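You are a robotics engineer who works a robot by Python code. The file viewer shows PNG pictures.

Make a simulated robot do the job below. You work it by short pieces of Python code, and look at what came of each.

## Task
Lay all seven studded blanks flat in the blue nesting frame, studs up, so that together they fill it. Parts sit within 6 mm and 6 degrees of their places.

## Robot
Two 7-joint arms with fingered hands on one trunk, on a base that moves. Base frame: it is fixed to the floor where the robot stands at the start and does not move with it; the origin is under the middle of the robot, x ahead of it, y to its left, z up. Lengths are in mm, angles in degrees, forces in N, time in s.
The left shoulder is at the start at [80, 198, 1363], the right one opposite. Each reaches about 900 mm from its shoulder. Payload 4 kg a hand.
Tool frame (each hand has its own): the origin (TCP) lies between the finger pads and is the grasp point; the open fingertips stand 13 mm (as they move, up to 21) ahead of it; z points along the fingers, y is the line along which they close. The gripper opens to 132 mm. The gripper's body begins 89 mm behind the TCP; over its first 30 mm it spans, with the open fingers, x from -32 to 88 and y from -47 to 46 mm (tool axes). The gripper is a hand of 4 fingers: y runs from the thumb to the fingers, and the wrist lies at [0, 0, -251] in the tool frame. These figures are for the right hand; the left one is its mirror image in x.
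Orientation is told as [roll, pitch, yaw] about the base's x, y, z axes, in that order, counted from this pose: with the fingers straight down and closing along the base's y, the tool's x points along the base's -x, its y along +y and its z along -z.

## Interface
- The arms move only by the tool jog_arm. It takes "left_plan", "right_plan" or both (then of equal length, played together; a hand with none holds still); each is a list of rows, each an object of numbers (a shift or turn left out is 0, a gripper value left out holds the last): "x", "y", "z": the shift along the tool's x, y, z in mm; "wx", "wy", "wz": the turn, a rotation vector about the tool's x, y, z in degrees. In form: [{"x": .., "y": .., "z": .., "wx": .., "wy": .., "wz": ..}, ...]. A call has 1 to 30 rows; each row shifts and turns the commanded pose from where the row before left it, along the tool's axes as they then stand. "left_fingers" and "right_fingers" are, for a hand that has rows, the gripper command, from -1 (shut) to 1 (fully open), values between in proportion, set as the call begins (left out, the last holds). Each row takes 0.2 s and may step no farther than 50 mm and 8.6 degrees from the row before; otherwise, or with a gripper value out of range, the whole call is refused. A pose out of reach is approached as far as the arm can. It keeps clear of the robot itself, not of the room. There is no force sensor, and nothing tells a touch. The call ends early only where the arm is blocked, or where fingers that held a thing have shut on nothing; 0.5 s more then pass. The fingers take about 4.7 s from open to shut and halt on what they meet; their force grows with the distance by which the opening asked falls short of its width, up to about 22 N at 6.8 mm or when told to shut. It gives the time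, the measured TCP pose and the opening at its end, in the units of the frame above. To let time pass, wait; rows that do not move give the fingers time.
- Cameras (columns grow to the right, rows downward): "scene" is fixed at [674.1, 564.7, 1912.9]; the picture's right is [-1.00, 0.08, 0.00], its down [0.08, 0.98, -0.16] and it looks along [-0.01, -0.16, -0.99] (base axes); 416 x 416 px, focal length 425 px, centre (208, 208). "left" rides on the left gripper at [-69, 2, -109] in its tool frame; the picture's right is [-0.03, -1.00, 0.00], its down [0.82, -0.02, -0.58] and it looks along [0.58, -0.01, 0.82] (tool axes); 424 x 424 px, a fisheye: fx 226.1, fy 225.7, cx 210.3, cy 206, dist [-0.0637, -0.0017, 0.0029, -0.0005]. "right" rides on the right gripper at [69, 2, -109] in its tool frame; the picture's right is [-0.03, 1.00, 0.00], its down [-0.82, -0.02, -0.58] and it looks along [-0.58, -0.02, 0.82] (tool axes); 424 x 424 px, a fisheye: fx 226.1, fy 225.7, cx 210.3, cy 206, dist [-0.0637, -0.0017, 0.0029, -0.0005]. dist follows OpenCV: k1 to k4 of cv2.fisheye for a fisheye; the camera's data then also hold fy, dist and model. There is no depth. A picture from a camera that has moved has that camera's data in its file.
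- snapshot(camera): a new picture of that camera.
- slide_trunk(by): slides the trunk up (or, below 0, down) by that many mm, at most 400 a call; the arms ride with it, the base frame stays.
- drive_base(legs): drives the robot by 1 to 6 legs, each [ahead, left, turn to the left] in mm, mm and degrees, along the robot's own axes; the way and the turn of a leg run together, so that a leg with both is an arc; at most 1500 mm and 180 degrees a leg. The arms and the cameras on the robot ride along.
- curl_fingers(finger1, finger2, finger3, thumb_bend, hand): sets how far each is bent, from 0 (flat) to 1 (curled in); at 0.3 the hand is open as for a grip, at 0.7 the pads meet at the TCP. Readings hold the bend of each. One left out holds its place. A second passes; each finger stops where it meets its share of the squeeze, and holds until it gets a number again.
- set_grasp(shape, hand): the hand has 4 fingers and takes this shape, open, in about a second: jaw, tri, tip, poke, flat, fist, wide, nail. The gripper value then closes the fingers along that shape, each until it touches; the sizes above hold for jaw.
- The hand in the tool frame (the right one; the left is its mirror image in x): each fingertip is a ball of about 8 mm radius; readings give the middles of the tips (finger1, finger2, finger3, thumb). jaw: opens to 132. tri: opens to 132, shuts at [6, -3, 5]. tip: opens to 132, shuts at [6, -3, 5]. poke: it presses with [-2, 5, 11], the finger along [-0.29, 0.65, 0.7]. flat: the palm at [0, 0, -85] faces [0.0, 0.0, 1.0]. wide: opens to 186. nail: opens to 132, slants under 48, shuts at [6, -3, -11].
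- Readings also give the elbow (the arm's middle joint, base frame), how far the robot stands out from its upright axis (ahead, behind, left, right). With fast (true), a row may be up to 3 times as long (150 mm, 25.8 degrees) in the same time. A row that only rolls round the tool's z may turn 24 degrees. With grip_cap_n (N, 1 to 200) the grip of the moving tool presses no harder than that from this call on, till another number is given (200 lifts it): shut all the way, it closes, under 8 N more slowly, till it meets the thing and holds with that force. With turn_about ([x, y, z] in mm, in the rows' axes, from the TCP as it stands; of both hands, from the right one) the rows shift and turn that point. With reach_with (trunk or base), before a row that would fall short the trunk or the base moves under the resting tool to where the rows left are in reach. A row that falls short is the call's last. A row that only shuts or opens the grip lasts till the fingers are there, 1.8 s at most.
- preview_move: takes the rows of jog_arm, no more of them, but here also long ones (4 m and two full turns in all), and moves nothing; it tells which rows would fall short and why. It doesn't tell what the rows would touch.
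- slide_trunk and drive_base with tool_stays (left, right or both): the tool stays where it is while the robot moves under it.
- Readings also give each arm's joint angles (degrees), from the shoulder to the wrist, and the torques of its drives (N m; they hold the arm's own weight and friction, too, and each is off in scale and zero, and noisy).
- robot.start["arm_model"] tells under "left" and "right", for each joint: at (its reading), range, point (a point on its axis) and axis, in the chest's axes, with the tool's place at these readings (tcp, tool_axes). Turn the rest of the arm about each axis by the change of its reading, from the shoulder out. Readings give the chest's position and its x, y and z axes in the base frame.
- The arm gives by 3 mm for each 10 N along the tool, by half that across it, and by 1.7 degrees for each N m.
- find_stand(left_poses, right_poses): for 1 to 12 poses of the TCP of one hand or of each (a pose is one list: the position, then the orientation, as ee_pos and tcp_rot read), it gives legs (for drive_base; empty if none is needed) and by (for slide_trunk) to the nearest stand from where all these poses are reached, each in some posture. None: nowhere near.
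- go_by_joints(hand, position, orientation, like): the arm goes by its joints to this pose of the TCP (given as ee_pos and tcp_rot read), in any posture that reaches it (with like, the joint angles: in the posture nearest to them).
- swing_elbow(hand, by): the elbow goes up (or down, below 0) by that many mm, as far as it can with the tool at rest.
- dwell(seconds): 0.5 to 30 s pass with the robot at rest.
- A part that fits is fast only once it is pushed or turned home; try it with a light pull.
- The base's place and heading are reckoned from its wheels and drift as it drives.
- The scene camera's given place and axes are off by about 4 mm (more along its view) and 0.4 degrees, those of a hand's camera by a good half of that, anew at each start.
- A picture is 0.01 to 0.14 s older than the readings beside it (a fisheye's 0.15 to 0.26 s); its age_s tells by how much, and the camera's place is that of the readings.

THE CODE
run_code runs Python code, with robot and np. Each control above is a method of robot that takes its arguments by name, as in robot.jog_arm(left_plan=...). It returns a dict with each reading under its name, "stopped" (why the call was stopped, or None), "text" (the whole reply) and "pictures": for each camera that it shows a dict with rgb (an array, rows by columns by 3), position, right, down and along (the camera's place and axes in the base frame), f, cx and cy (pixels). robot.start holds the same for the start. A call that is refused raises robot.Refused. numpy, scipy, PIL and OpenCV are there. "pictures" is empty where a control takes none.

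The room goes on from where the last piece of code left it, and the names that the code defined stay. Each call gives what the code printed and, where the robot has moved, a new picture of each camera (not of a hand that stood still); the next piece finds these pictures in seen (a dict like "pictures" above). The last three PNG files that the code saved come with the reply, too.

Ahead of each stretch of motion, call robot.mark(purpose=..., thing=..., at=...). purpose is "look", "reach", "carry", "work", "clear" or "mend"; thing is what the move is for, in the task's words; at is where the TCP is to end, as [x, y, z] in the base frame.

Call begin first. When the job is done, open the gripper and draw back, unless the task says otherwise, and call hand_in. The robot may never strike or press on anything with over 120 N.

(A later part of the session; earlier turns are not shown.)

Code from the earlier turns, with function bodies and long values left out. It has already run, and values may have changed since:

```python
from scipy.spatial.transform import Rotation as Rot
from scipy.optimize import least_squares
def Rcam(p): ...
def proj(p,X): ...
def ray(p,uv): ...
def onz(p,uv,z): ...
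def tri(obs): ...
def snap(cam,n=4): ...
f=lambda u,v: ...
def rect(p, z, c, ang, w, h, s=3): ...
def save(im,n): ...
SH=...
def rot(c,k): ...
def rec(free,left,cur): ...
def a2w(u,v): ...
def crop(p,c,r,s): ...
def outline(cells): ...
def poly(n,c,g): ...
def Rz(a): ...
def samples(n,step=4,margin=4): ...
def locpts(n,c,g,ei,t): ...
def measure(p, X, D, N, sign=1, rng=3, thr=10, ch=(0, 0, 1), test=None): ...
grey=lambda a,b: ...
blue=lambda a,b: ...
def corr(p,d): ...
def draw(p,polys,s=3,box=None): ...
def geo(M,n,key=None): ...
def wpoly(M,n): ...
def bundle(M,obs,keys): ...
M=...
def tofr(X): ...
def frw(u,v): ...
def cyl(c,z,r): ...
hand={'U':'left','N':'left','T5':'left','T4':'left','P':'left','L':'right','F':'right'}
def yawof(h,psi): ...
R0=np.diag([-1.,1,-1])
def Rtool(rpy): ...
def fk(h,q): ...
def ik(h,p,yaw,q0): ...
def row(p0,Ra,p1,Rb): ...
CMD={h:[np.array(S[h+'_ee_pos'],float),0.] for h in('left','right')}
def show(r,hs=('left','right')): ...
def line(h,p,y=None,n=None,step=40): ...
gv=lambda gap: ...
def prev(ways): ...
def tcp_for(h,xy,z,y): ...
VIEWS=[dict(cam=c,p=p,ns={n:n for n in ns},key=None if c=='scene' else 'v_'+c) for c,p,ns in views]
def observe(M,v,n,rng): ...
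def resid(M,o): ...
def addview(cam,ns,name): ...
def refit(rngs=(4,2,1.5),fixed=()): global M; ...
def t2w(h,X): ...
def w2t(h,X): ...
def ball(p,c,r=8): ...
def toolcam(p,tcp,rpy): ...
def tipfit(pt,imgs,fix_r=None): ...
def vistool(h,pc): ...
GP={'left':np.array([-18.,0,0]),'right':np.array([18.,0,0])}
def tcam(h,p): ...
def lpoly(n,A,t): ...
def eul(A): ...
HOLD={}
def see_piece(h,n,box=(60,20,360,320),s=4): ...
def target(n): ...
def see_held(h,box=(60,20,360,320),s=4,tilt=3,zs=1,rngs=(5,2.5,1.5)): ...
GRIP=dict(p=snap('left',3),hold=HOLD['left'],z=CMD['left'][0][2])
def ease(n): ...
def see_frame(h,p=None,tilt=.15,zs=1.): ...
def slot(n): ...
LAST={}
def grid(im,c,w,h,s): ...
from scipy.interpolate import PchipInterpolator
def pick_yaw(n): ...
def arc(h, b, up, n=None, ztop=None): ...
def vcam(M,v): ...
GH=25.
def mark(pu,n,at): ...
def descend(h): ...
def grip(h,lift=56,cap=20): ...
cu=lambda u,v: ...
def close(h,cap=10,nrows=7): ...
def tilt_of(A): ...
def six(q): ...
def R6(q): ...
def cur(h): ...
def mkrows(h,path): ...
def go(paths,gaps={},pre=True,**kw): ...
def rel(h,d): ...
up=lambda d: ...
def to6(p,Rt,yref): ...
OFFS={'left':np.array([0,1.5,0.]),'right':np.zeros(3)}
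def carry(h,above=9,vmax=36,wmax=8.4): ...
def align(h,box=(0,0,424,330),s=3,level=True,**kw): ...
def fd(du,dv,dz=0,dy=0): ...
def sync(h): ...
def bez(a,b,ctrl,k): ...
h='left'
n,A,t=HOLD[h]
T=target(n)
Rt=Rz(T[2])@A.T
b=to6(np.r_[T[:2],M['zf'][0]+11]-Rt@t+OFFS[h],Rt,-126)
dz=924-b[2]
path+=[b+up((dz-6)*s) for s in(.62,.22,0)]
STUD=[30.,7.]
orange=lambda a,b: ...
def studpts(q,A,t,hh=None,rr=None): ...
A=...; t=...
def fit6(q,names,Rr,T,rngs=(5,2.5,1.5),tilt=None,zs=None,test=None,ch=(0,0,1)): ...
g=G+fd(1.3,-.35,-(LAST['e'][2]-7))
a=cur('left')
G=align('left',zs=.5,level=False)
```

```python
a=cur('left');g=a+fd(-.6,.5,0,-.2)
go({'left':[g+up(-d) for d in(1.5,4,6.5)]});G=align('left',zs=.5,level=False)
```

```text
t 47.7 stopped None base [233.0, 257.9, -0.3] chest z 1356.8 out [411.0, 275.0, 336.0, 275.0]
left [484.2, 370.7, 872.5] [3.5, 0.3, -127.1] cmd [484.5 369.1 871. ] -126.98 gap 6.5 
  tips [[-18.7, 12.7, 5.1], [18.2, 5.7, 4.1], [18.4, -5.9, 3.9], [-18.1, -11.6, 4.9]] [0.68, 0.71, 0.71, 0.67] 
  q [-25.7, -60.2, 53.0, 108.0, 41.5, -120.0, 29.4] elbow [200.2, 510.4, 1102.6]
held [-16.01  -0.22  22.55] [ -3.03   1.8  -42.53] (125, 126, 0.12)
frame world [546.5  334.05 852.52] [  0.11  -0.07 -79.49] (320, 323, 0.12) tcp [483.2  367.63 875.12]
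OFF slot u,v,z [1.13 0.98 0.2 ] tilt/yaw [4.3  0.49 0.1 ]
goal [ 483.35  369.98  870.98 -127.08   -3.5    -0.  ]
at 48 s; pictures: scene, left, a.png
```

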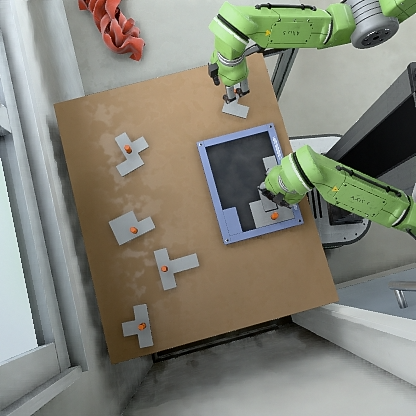

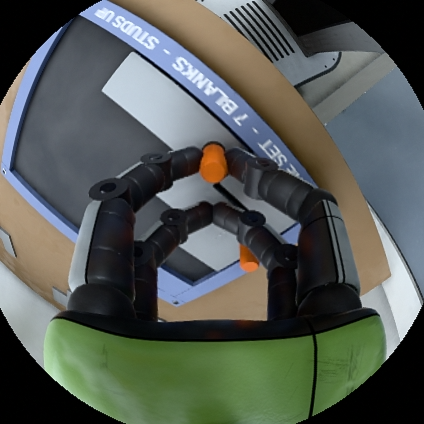

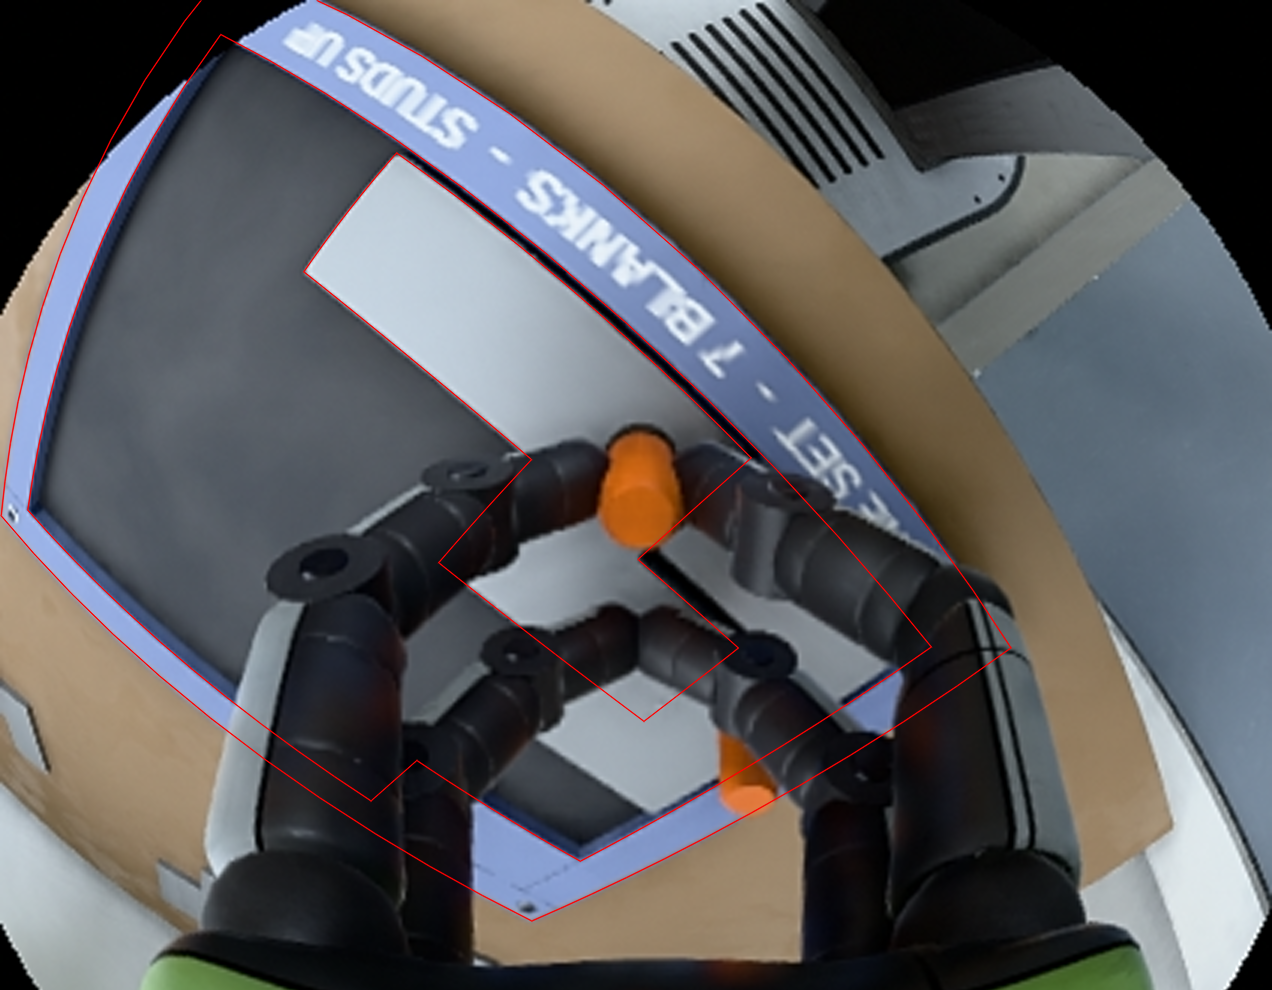

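```python
a=cur('left');g=a+fd(-.6,-1.7,0,0)
go({'left':[g,g]});G=align('left',zs=.5,level=False)
```

```text
t 48.1 stopped None base [233.1, 257.9, -0.3] chest z 1356.8 out [411.0, 275.0, 336.0, 275.0]
left [484.4, 369.1, 873.7] [3.7, 0.1, -127.1] cmd [482.7 369.4 871. ] -126.98 gap 6.6 
  tips [[-18.7, 12.7, 5.1], [18.2, 5.7, 4.1], [18.4, -5.9, 3.9], [-18.1, -11.6, 4.9]] [0.67, 0.71, 0.71, 0.67] 
  q [-25.8, -60.4, 52.9, 108.2, 41.4, -119.8, 29.5] elbow [195.9, 511.5, 1103.5]
held [-15.77  -0.05  22.56] [ -2.96   1.92 -42.64] (125, 126, 0.06)
frame world [545.99 333.59 851.26] [  0.06  -0.05 -79.55] (323, 324, 0.14) tcp [482.53 367.24 873.7 ]
OFF slot u,v,z [1.09 1.06 0.01] tilt/yaw [4.4  0.32 0.02]
goal [ 481.48  370.23  870.99 -127.     -3.5    -0.  ]
at 48 s; pictures: scene, a.png
```

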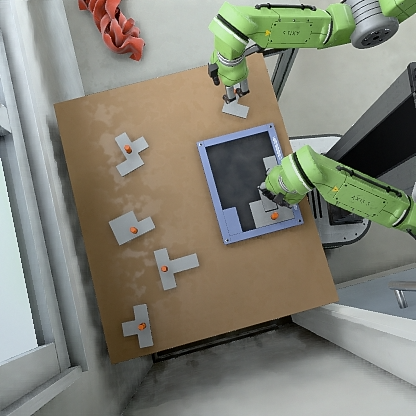

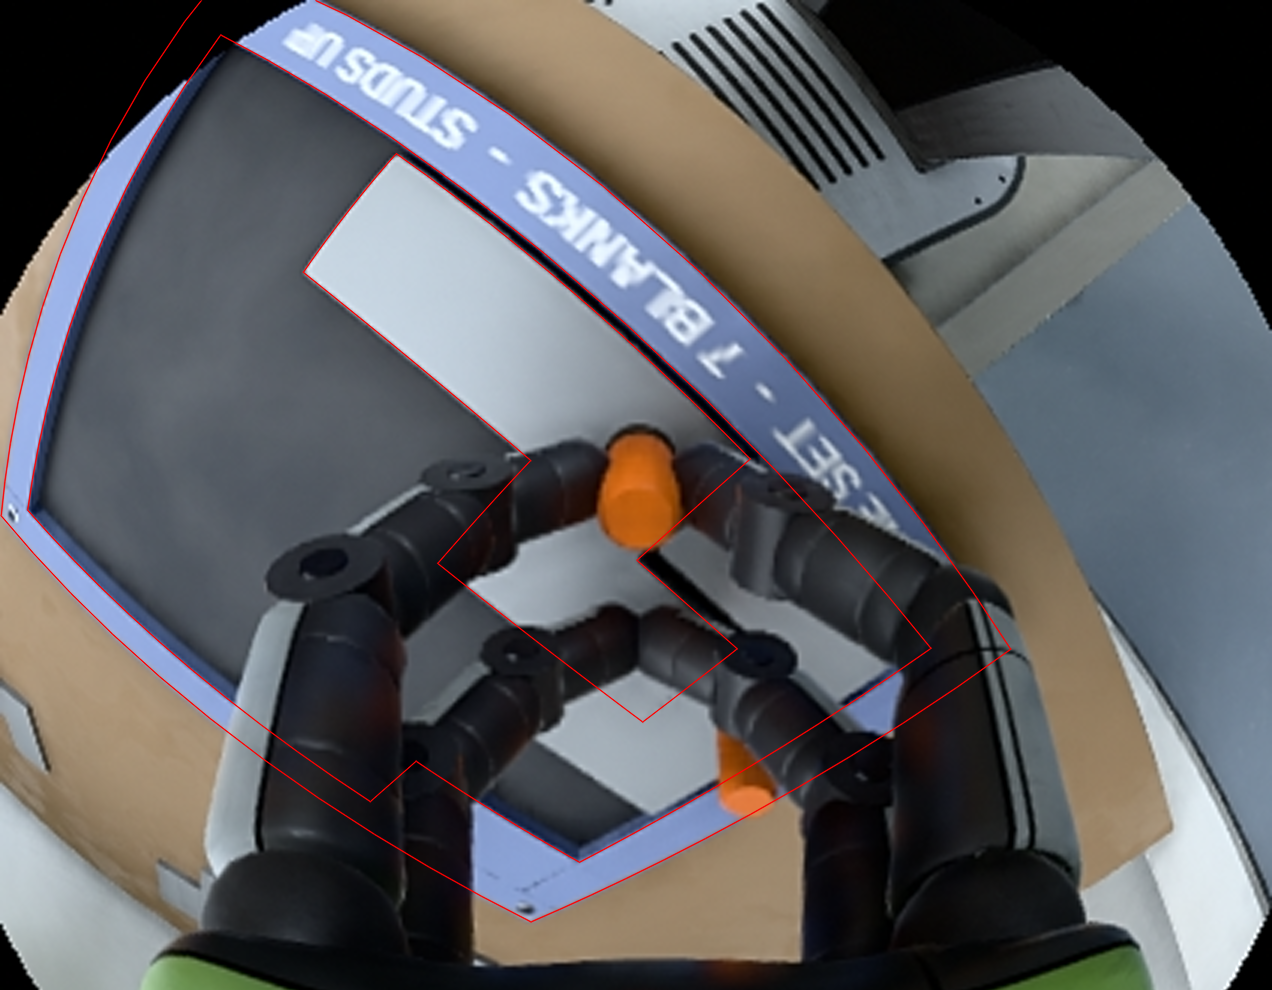

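```python
a=cur('left');g=a+fd(0,-.8,1.5,0)
go({'left':[g,g,g]});G=align('left',zs=.5,level=False)
```

```text
t 48.9 stopped None base [233.1, 257.9, -0.3] chest z 1353.2 out [412.0, 275.0, 336.0, 275.0]
left [483.6, 370.2, 873.1] [3.5, 0.1, -127.1] cmd [481.9 369.2 872.5] -126.98 gap 6.5 
  tips [[-18.7, 12.7, 5.1], [18.2, 5.7, 4.1], [18.4, -5.9, 3.9], [-18.1, -11.6, 4.9]] [0.67, 0.71, 0.71, 0.67] 
  q [-26.0, -59.7, 51.7, 109.8, 42.4, -121.7, 30.9] elbow [194.4, 515.3, 1095.8]
held [-16.28  -0.43  22.74] [ -3.21  -1.04 -42.28] (88, 92, 0.09)
frame world [546.91 334.23 852.5 ] [  0.07   0.04 -79.58] (308, 323, 0.13) tcp [481.77 367.85 874.84]
OFF slot u,v,z [ 0.86 -1.26 -0.35] tilt/yaw [1.34 0.61 0.25]
goal [ 483.07  370.25  872.48 -127.23   -3.5    -0.  ]
at 49 s; pictures: scene, a.png
```

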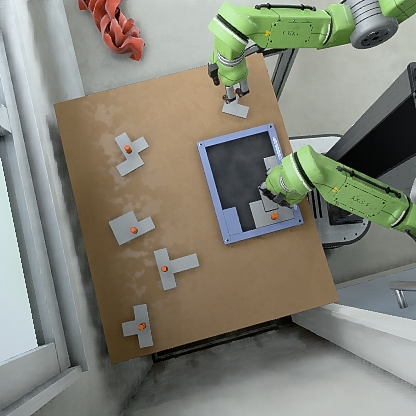

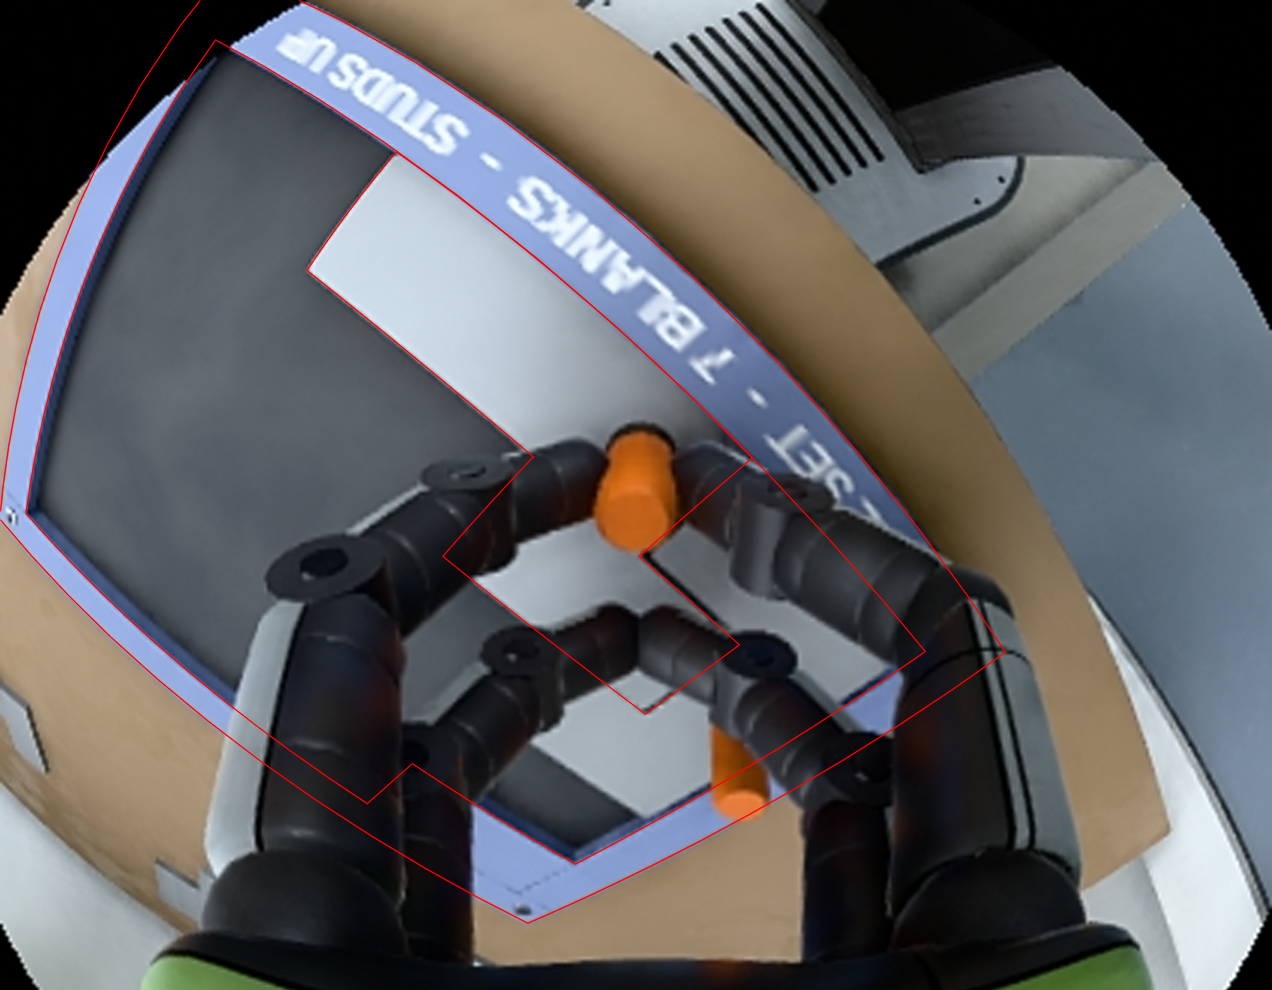

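```python
a=cur('left');g=a+fd(-1.5,.5,0,0)
go({'left':[g,g+up(-.6)]});G=align('left',zs=.5,level=False)
```

```text
t 49.3 stopped None base [233.1, 257.9, -0.3] chest z 1353.3 out [412.0, 275.0, 335.0, 275.0]
left [483.4, 370.8, 872.9] [3.5, 0.1, -127.1] cmd [482.1 370.8 871.9] -126.98 gap 6.6 
  tips [[-18.7, 12.7, 5.1], [18.2, 5.7, 4.1], [18.4, -5.9, 3.9], [-18.1, -11.6, 4.9]] [0.67, 0.71, 0.71, 0.67] 
  q [-25.7, -59.5, 51.6, 109.7, 42.4, -121.7, 30.4] elbow [196.4, 511.8, 1095.8]
held [-16.21  -0.27  22.8 ] [ -3.11  -0.26 -42.3 ] (88, 88, 0.06)
frame world [547.27 335.61 851.45] [  0.09  -0.01 -79.64] (299, 318, 0.14) tcp [481.95 369.4  873.89]
OFF slot u,v,z [ 0.77 -1.3  -0.26] tilt/yaw [2.13 0.61 0.27]
goal [ 483.35  371.73  871.88 -127.25   -3.5    -0.  ]
at 49 s; pictures: scene, a.png
```

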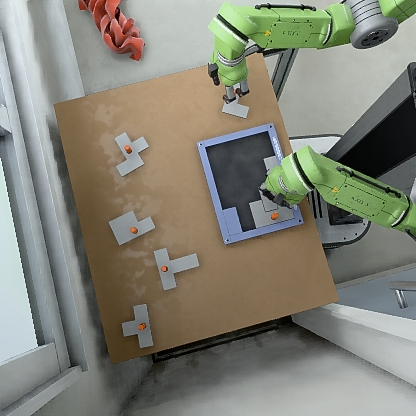

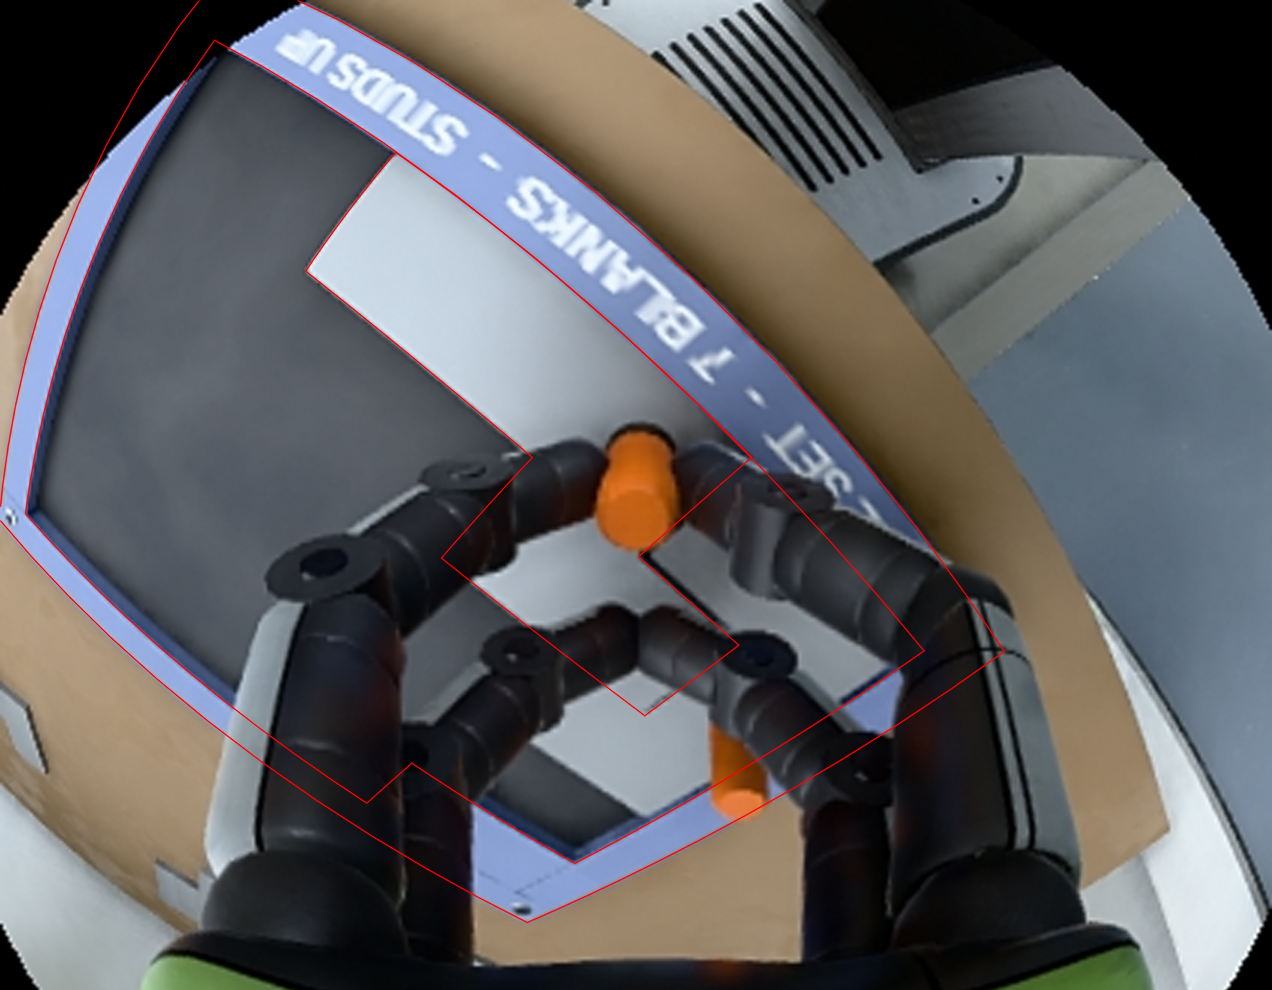

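```python
a=cur('left');g=a+fd(-1.0,1.1,.5,0)
go({'left':[g,g,g]});G=align('left',zs=.5,level=False)
```

```text
t 50.0 stopped None base [233.0, 257.9, -0.3] chest z 1353.0 out [411.0, 275.0, 334.0, 275.0]
left [482.5, 372.8, 873.7] [3.5, 0.2, -127.1] cmd [483.  372.  872.4] -126.98 gap 6.6 
  tips [[-18.7, 12.7, 5.1], [18.2, 5.7, 4.1], [18.4, -5.9, 3.9], [-18.1, -11.6, 4.9]] [0.67, 0.71, 0.71, 0.67] 
  q [-25.2, -59.6, 51.6, 109.8, 42.5, -121.8, 29.9] elbow [191.3, 509.4, 1101.2]
held [-16.84  -0.74  23.09] [ -2.99  -2.59 -42.29] (108, 118, 0.14)
frame world [546.53 334.37 851.76] [  0.13   0.03 -79.63] (293, 299, 0.14) tcp [482.05 371.09 873.58]
OFF slot u,v,z [-1.91 -0.7  -1.2 ] tilt/yaw [-0.23  0.55  0.14]
goal [ 484.12  370.19  872.39 -127.12   -3.5    -0.  ]
at 50 s; pictures: scene, a.png
```

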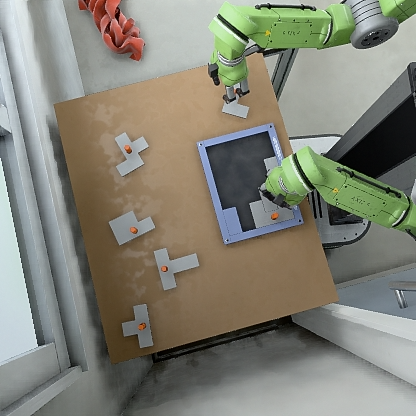

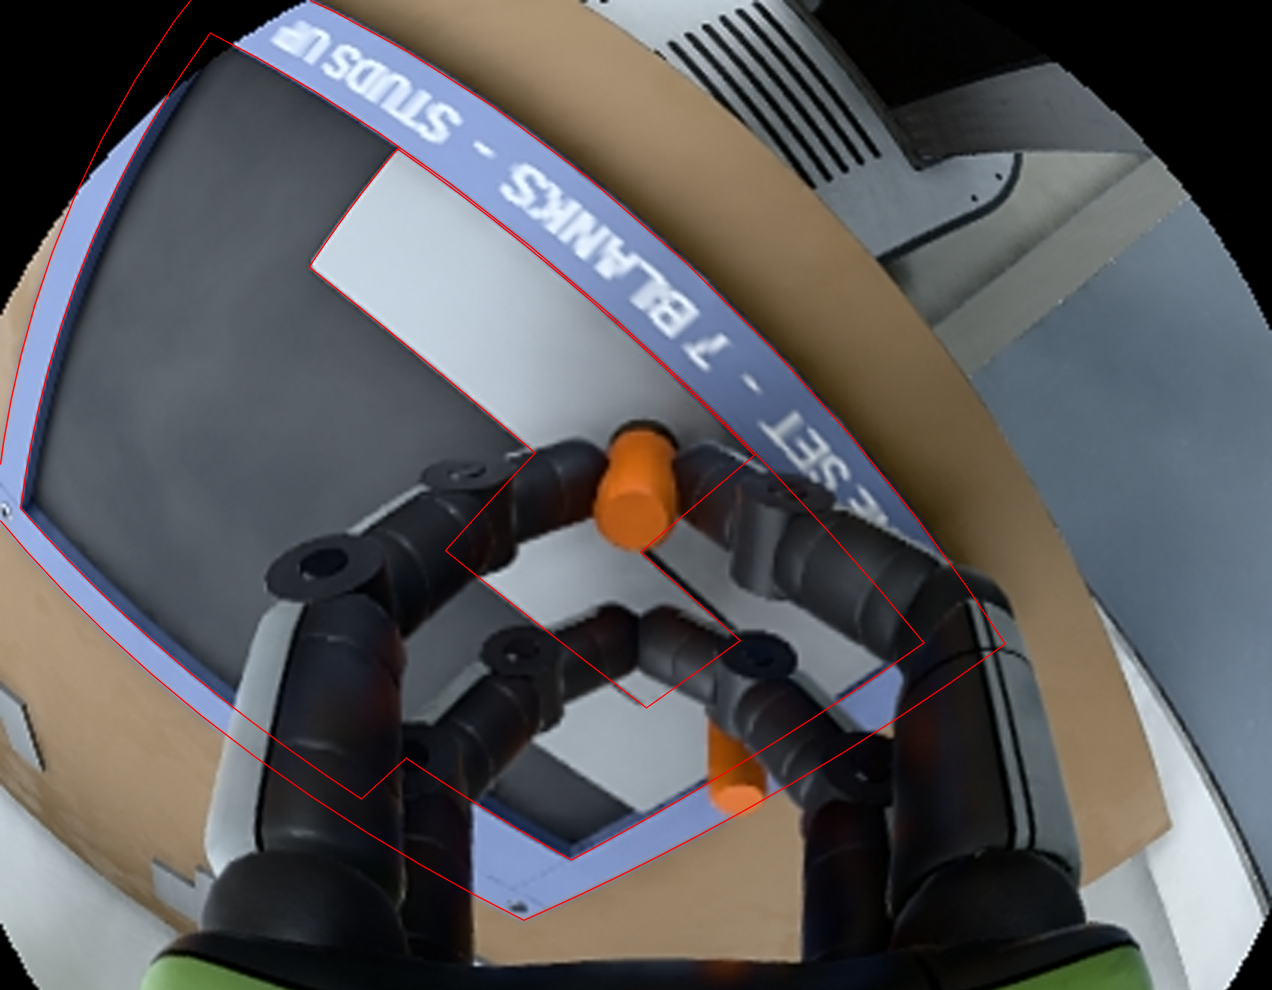

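```python
def release(h,dz=-.5,gap=25,check=True):
    n=HOLD[h][0];mark('clear',n,cur(h)+up(45));g=cur(h)+up(dz)
    go({h:[g]*4},{h:gap})
    if check: align(h,level=False);PLACED[n]=np.r_[LAST['e'][:2],LAST['ang'][2]]
PLACED={'U':np.array([-.3,-1.1,0])}
def hover_pose(n,dz=36):
    h=hand[n];y=pick_yaw(n);return np.r_[tcp_for(h,M[n],M['zp'][0]+GH+dz,y)+OFFS[h],y,0,0]
def arc(h,b,ups,n=None,ztop=None):
    a=cur(h);path=[a+up(d) for d in ups];a=path[-1] if path else a;b=six(b)
    n=n or int(np.ceil(1.33*max(np.linalg.norm((b-a)[:3])/46,abs(b[3]-a[3])/8.4)))
    for k,s in enumerate(ease(n)):
        q=a+(b-a)*s
        if ztop: q[2]=PchipInterpolator([0,.22,.7,1],[a[2],ztop,ztop,b[2]])((k+1)/n)
        path.append(q)
    return path
dl={n:(target(n)[2]-M[n][2]+180)%360-180 for n in SH}
release('left')
assert np.abs(LAST['ang'][:2]).max()<2
b=hover_pose('T5');mark('reach','T5',b-up(36))
go({'left':arc('left',b,[9,24,40],ztop=924)});A,t=see_piece('left','T5')
```

```text
t 51.8 stopped None base [233.1, 257.9, -0.3] chest z 1353.1 out [411.0, 275.0, 333.0, 275.0]
left [482.9, 372.9, 873.4] [3.5, 0.2, -127.1] cmd [483.  372.  871.9] -126.98 gap 24.8 
  tips [[-19.1, 19.7, 5.3], [18.0, 19.9, 4.9], [18.2, -19.7, 5.1], [-17.8, -21.1, 5.2]] [0.63, 0.63, 0.63, 0.62] 
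  q [-25.0, -59.5, 51.4, 109.8, 42.4, -121.6, 29.7] elbow [193.1, 511.4, 1096.8]
held [-16.46  -0.54  24.29] [ -2.18  -2.84 -42.58] (144, 148, 0.13)
frame world [546.71 334.68 851.66] [  0.11   0.03 -79.6 ] (315, 318, 0.14) tcp [482.48 371.19 873.34]
OFF slot u,v,z [-1.72  0.02 -2.53] tilt/yaw [-0.4  -0.36 -0.2 ]
goal [ 483.3   370.29  871.88 -126.77   -3.5    -0.  ]
t 55.4 stopped None base [233.0, 257.9, -0.3] chest z 1358.4 out [604.0, 275.0, 358.0, 275.0]
left [774.3, 555.1, 904.2] [0.2, 0.1, -79.2] cmd [773.4 554.7 904.1] -78.91 gap 24.8 
  tips [[-19.1, 19.7, 5.3], [18.0, 19.9, 4.9], [18.2, -19.7, 5.1], [-17.8, -21.1, 5.2]] [0.63, 0.63, 0.63, 0.62] 
  q [12.2, 1.7, 53.2, 48.1, 46.1, -128.7, 44.6] elbow [471.7, 486.7, 1126.1]
blank in tool [-18.94   0.1   62.49] [-0.3  -0.15  0.57] (193, 202, 0.15) world [778.19 535.1  843.75] [  0.04  -0.01 -78.56] tcp [774.2  553.45 906.29]
at 55 s; pictures: scene, left, a.png
```

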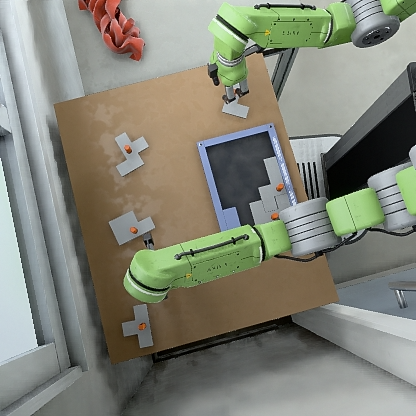

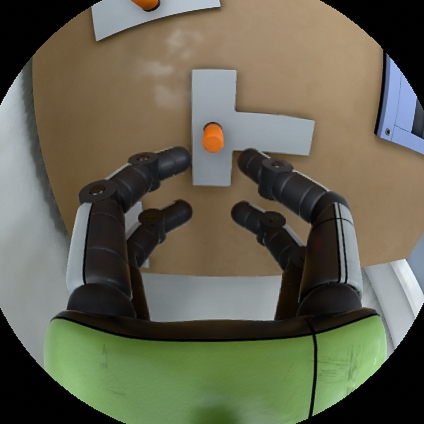

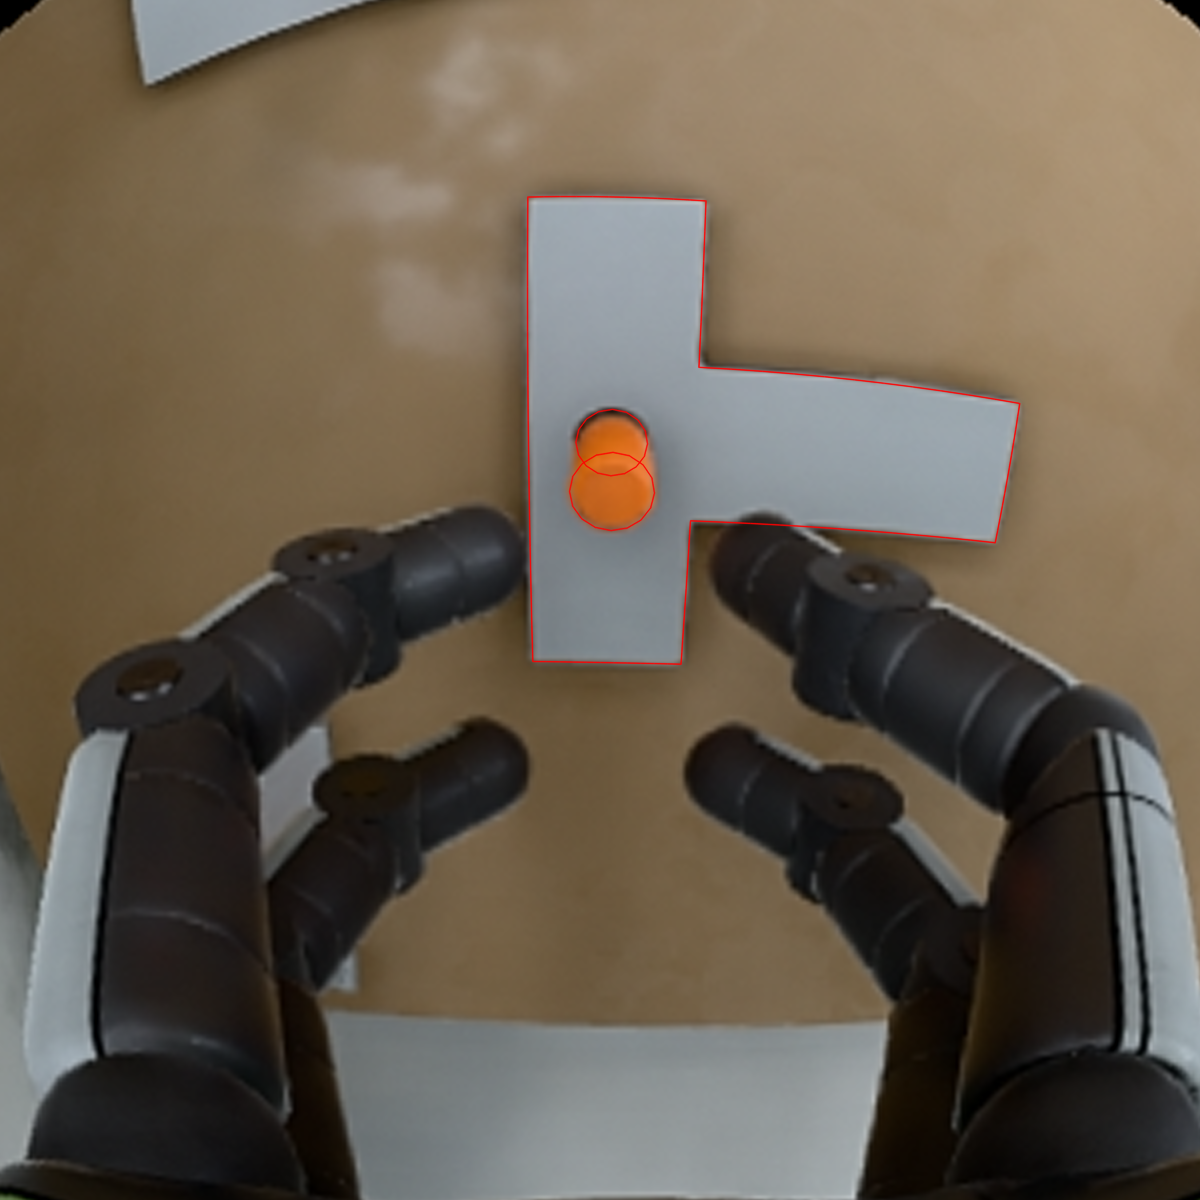

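```python
GP['left']=np.array([-17.3,0,0]);GH=24.
def descend(h,other={}):
    n,A,t=HOLD[h];e=rel(h,t-GP[h]-[0,0,GH]);a=CMD[h][0];mark('reach',n,e)
    path=[np.r_[a[:2]+(e-a)[:2]*u,a[2]+(e-a)[2]*w,CMD[h][1]] for u,w in[(.7,.28),(1,.65),(1,.92),(1,1)]]
    go({h:path});return see_piece(h,n)
A,t=descend('left')
```

```text
t 57.1 stopped None base [233.0, 257.9, -0.3] chest z 1358.4 out [605.0, 275.0, 354.0, 275.0]
left [774.3, 551.8, 867.8] [0.2, 0.1, -79.2] cmd [773.8 553.1 865.6] -78.91 gap 24.8 
  tips [[-19.1, 19.7, 5.3], [18.0, 19.9, 4.9], [18.2, -19.7, 5.1], [-17.8, -21.1, 5.2]] [0.63, 0.63, 0.63, 0.62] 
  q [11.8, 2.9, 47.5, 47.9, 41.5, -121.1, 40.4] elbow [470.1, 487.8, 1111.0]
blank in tool [-14.73  -0.47  23.65] [-0.18 -0.09  0.59] (160, 165, 0.14) world [775.75 536.41 846.06] [  0.1    0.01 -78.66] tcp [773.35 550.9  869.75]
at 57 s; pictures: scene, left, a.png
```

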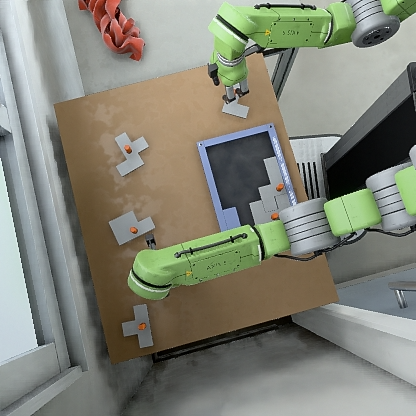

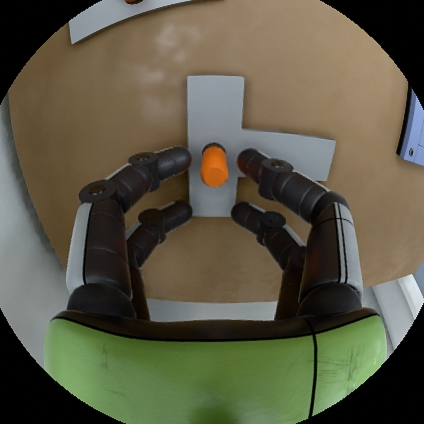

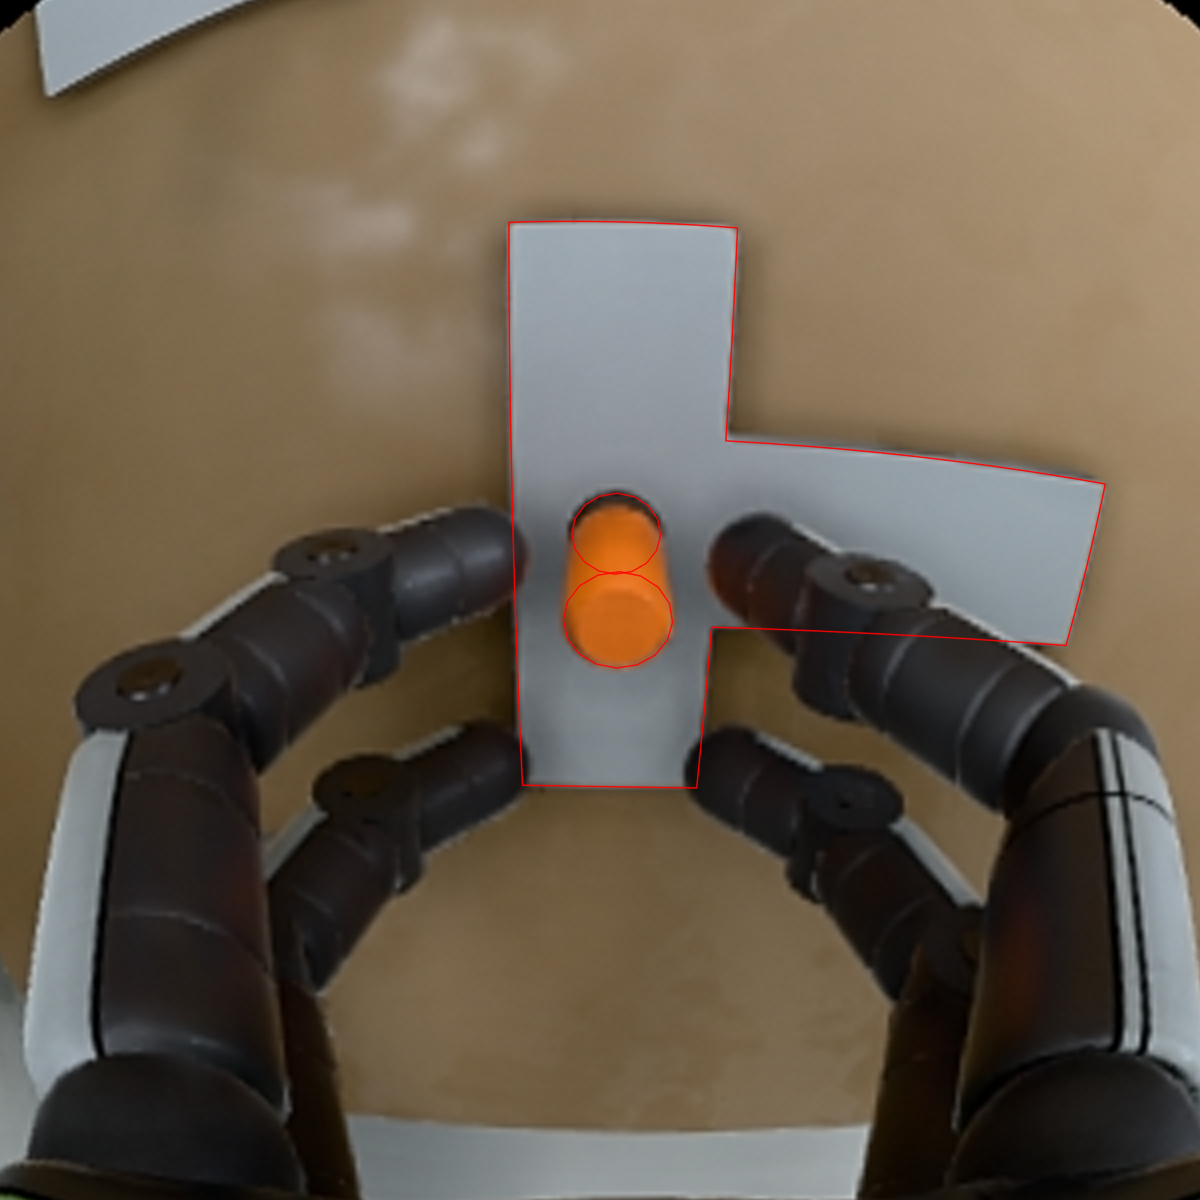

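```python
def centre(h,gain=1.):
    n,A,t=HOLD[h];d=(t-GP[h]-[0,0,GH])*[gain,.8,.7];e=np.r_[rel(h,d),CMD[h][1]]
    go({h:[e,e]});return see_piece(h,n)
A,t=centre('left')
```

```text
t 57.9 stopped None base [233.0, 257.9, -0.3] chest z 1358.4 out [604.0, 275.0, 356.0, 275.0]
left [772.3, 555.2, 867.2] [0.2, 0.1, -79.2] cmd [773.  555.6 865.8] -78.91 gap 24.8 
  tips [[-19.1, 19.7, 5.3], [18.0, 19.9, 4.9], [18.2, -19.7, 5.1], [-17.8, -21.1, 5.2]] [0.63, 0.63, 0.63, 0.62] 
  q [12.2, 2.9, 47.5, 47.9, 41.4, -121.1, 40.0] elbow [470.0, 488.0, 1113.6]
blank in tool [-17.81   0.07  25.15] [-0.34 -0.09  0.55] (168, 174, 0.16) world [776.37 535.59 842.76] [  0.06   0.02 -78.52] tcp [772.76 552.99 867.94]
at 58 s; pictures: scene, a.png
```

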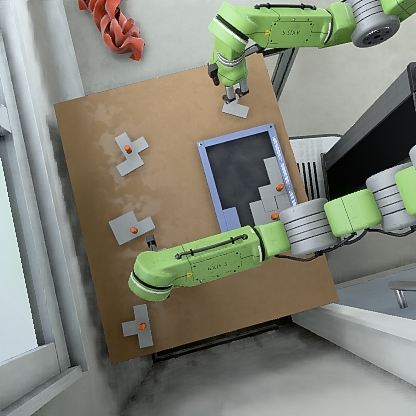

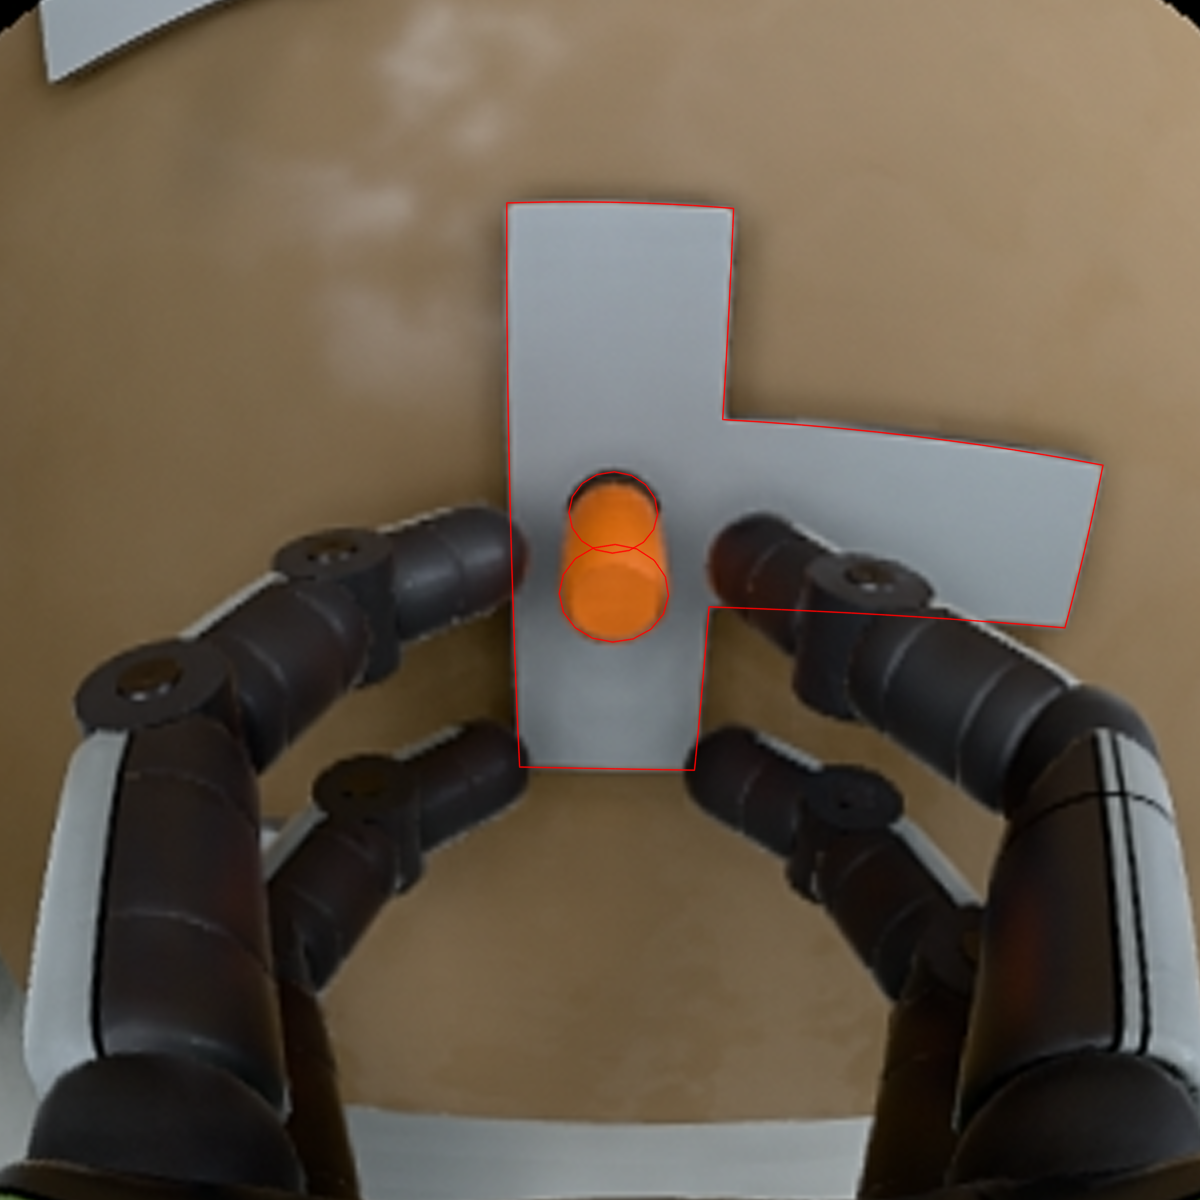

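```python
def close(h,cap=11,nrows=7):
    n,A,t=HOLD[h];d=(t-GP[h]-[0,0,GH])*[.9,.5,0];e=np.r_[rel(h,d),CMD[h][1]]
    go({h:[e]*nrows},{h:0},grip_cap_n=cap);A,t=see_piece(h,n);GRIP.update(z=e[2],hold=HOLD[h],p2=snap(h,3));return t
def lift(h,ups=(3,8,16,27,39,50,58)):
    n=HOLD[h][0];a=cur(h);mark('carry',n,tcp_for(h,target(n),a[2]+6,a[3]+dl[n]))
    go({h:[a+up(d) for d in ups]});see_held(h,tilt=6,zs=.7,rngs=(7,4,2.5,1.5));print('droop',tilt_of(HOLD[h][1]).round(2))
t=close('left')
if abs(t[0]-GP['left'][0])<1.1: lift('left')
```

```text
t 60.5 stopped None base [233.0, 257.9, -0.3] chest z 1358.4 out [598.0, 275.0, 356.0, 275.0]
left [772.3, 554.7, 867.0] [0.2, 0.1, -79.2] cmd [773.1 555.1 865.8] -78.91 gap 5.5 
  tips [[-18.0, 13.2, 4.3], [17.4, 5.3, 4.9], [18.1, -6.5, 4.1], [-17.9, -12.2, 5.5]] [0.67, 0.72, 0.71, 0.67] 
  q [12.1, 2.8, 47.5, 48.0, 41.4, -121.1, 40.1] elbow [469.0, 485.4, 1110.1]
blank in tool [-17.58   0.    24.26] [-0.41 -0.16  0.6 ] (144, 145, 0.13) world [776.28 535.41 843.49] [  0.01  -0.02 -78.47] tcp [772.77 552.57 867.79]
t 62.4 stopped None base [233.0, 257.9, -0.3] chest z 1357.7 out [599.0, 275.0, 357.0, 275.0]
left [773.4, 555.3, 925.8] [0.5, 0.3, -79.2] cmd [773.1 555.1 923.8] -78.91 gap 5.4 
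  tips [[-17.6, 11.8, 5.9], [17.4, 5.3, 4.9], [18.1, -6.5, 4.1], [-17.9, -12.2, 5.5]] [0.68, 0.72, 0.71, 0.67] 
  q [12.1, 1.1, 56.4, 48.3, 49.0, -133.3, 47.7] elbow [474.7, 489.5, 1132.5]
held [-17.62   0.6   24.36] [ 3.14 -0.24  1.63] (144, 151, 0.14)
droop [-3.15 -0.15]
at 62 s; pictures: scene, left, a.png
```

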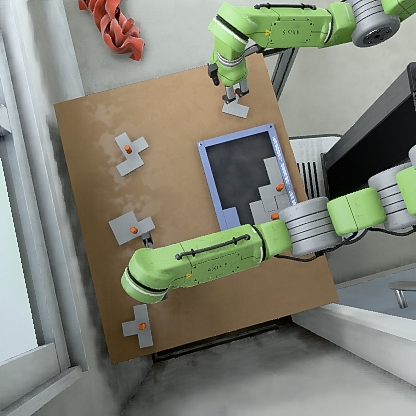

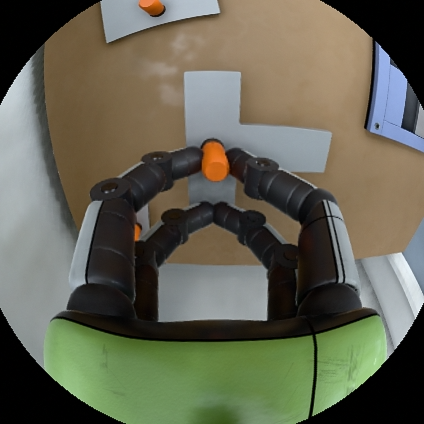

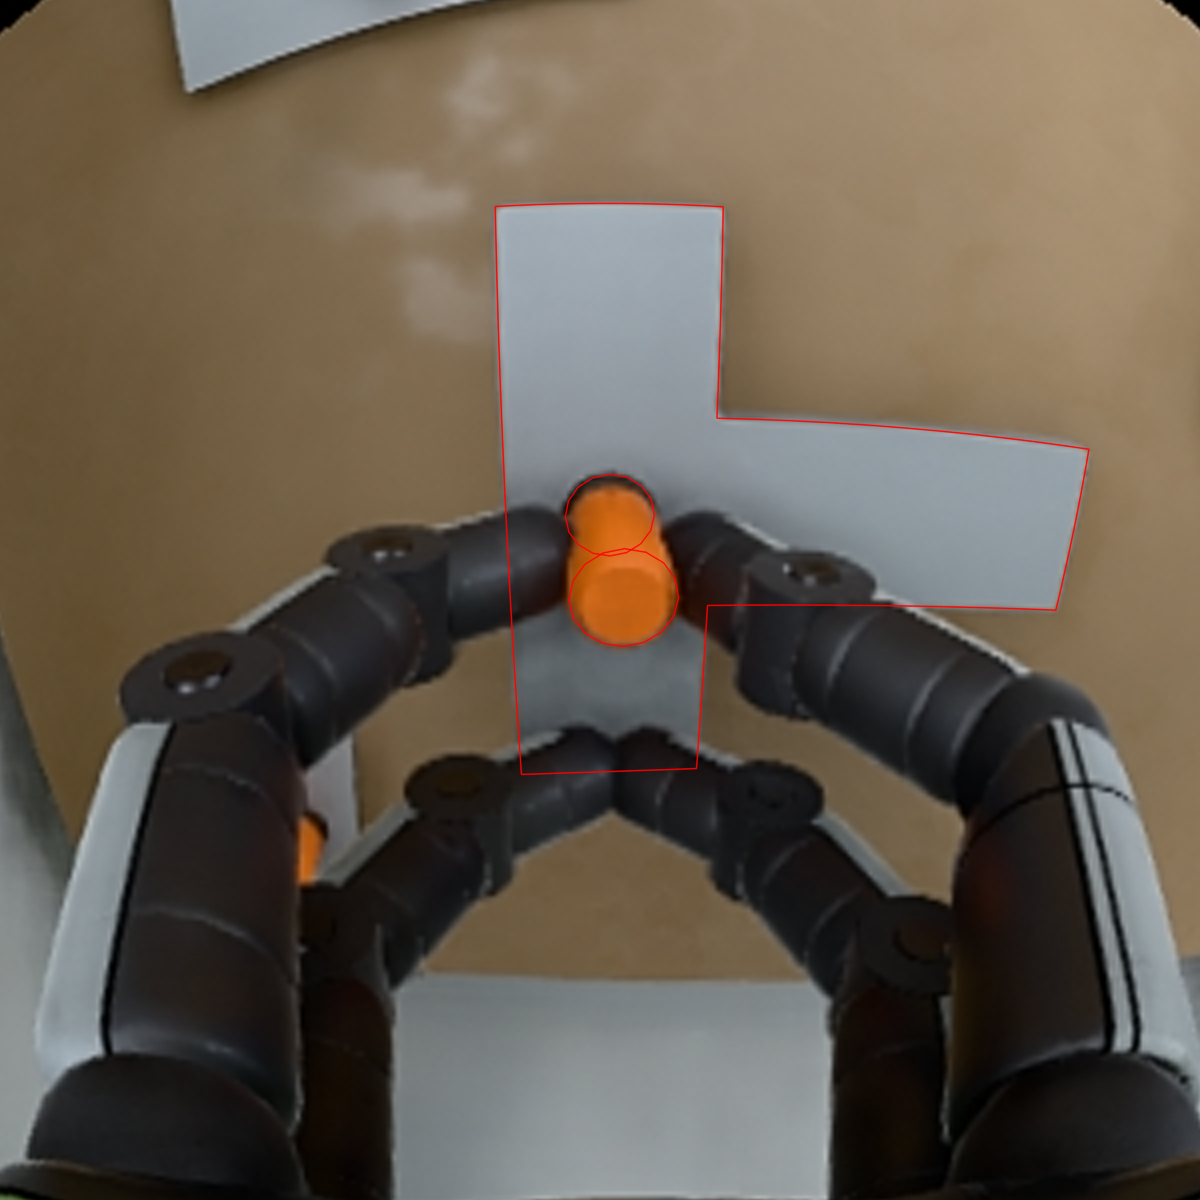

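```python
def carry(h,above=6,off=(0,0),vmax=36,wmax=8.4):
    n,A,t=HOLD[h];T=target(n);Rt=Rz(T[2])@A.T
    b=to6(np.r_[T[:2],M['zf'][0]+above]-Rt@t+OFFS[h],Rt,CMD[h][1]+dl[n])+fd(*off);a=cur(h);dz=a[2]-b[2]
    k=int(np.ceil(1.33*max(np.linalg.norm((b-a)[:2])/vmax,abs(b[3]-a[3])/wmax)))
    path=[a+(b+up(dz)-a)*s for s in ease(k)]
    path[-2]-=up(1.5);path[-1]-=up(6)
    path+=[b+up((dz-6)*s) for s in(.66,.3,.08,0)]
    for i in range(0,len(path),30):go({h:path[i:i+30]})
carry('left',off=(1.2,-.3));G=align('left',zs=.5)
```

```text
t 66.8 stopped None base [233.0, 257.9, -0.3] chest z 1357.3 out [416.0, 275.0, 298.0, 275.0]
left [590.9, 376.7, 882.3] [-3.1, 0.2, -171.2] cmd [591.6 376.1 881.2] -171.26 gap 5.8 
  tips [[-17.6, 11.8, 5.9], [17.4, 5.3, 4.9], [18.1, -6.5, 4.1], [-17.9, -12.2, 5.5]] [0.68, 0.72, 0.71, 0.67] 
  q [-18.3, -36.5, 56.3, 87.7, 50.4, -139.4, -10.6] elbow [306.5, 456.7, 1075.3]
held [-17.52   0.96  24.48] [ 3.79 -0.63  1.68] (137, 153, 0.18)
frame world [547.46 335.85 851.15] [  0.05   0.06 -79.68] (204, 209, 0.14) tcp [590.25 376.59 883.49]
OFF slot u,v,z [ 0.71 -2.    7.71] tilt/yaw [-0.32 -0.68  0.09]
goal [ 593.36  376.78  881.3  -171.35    3.84    0.46]
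at 67 s; pictures: scene, left, a.png
```

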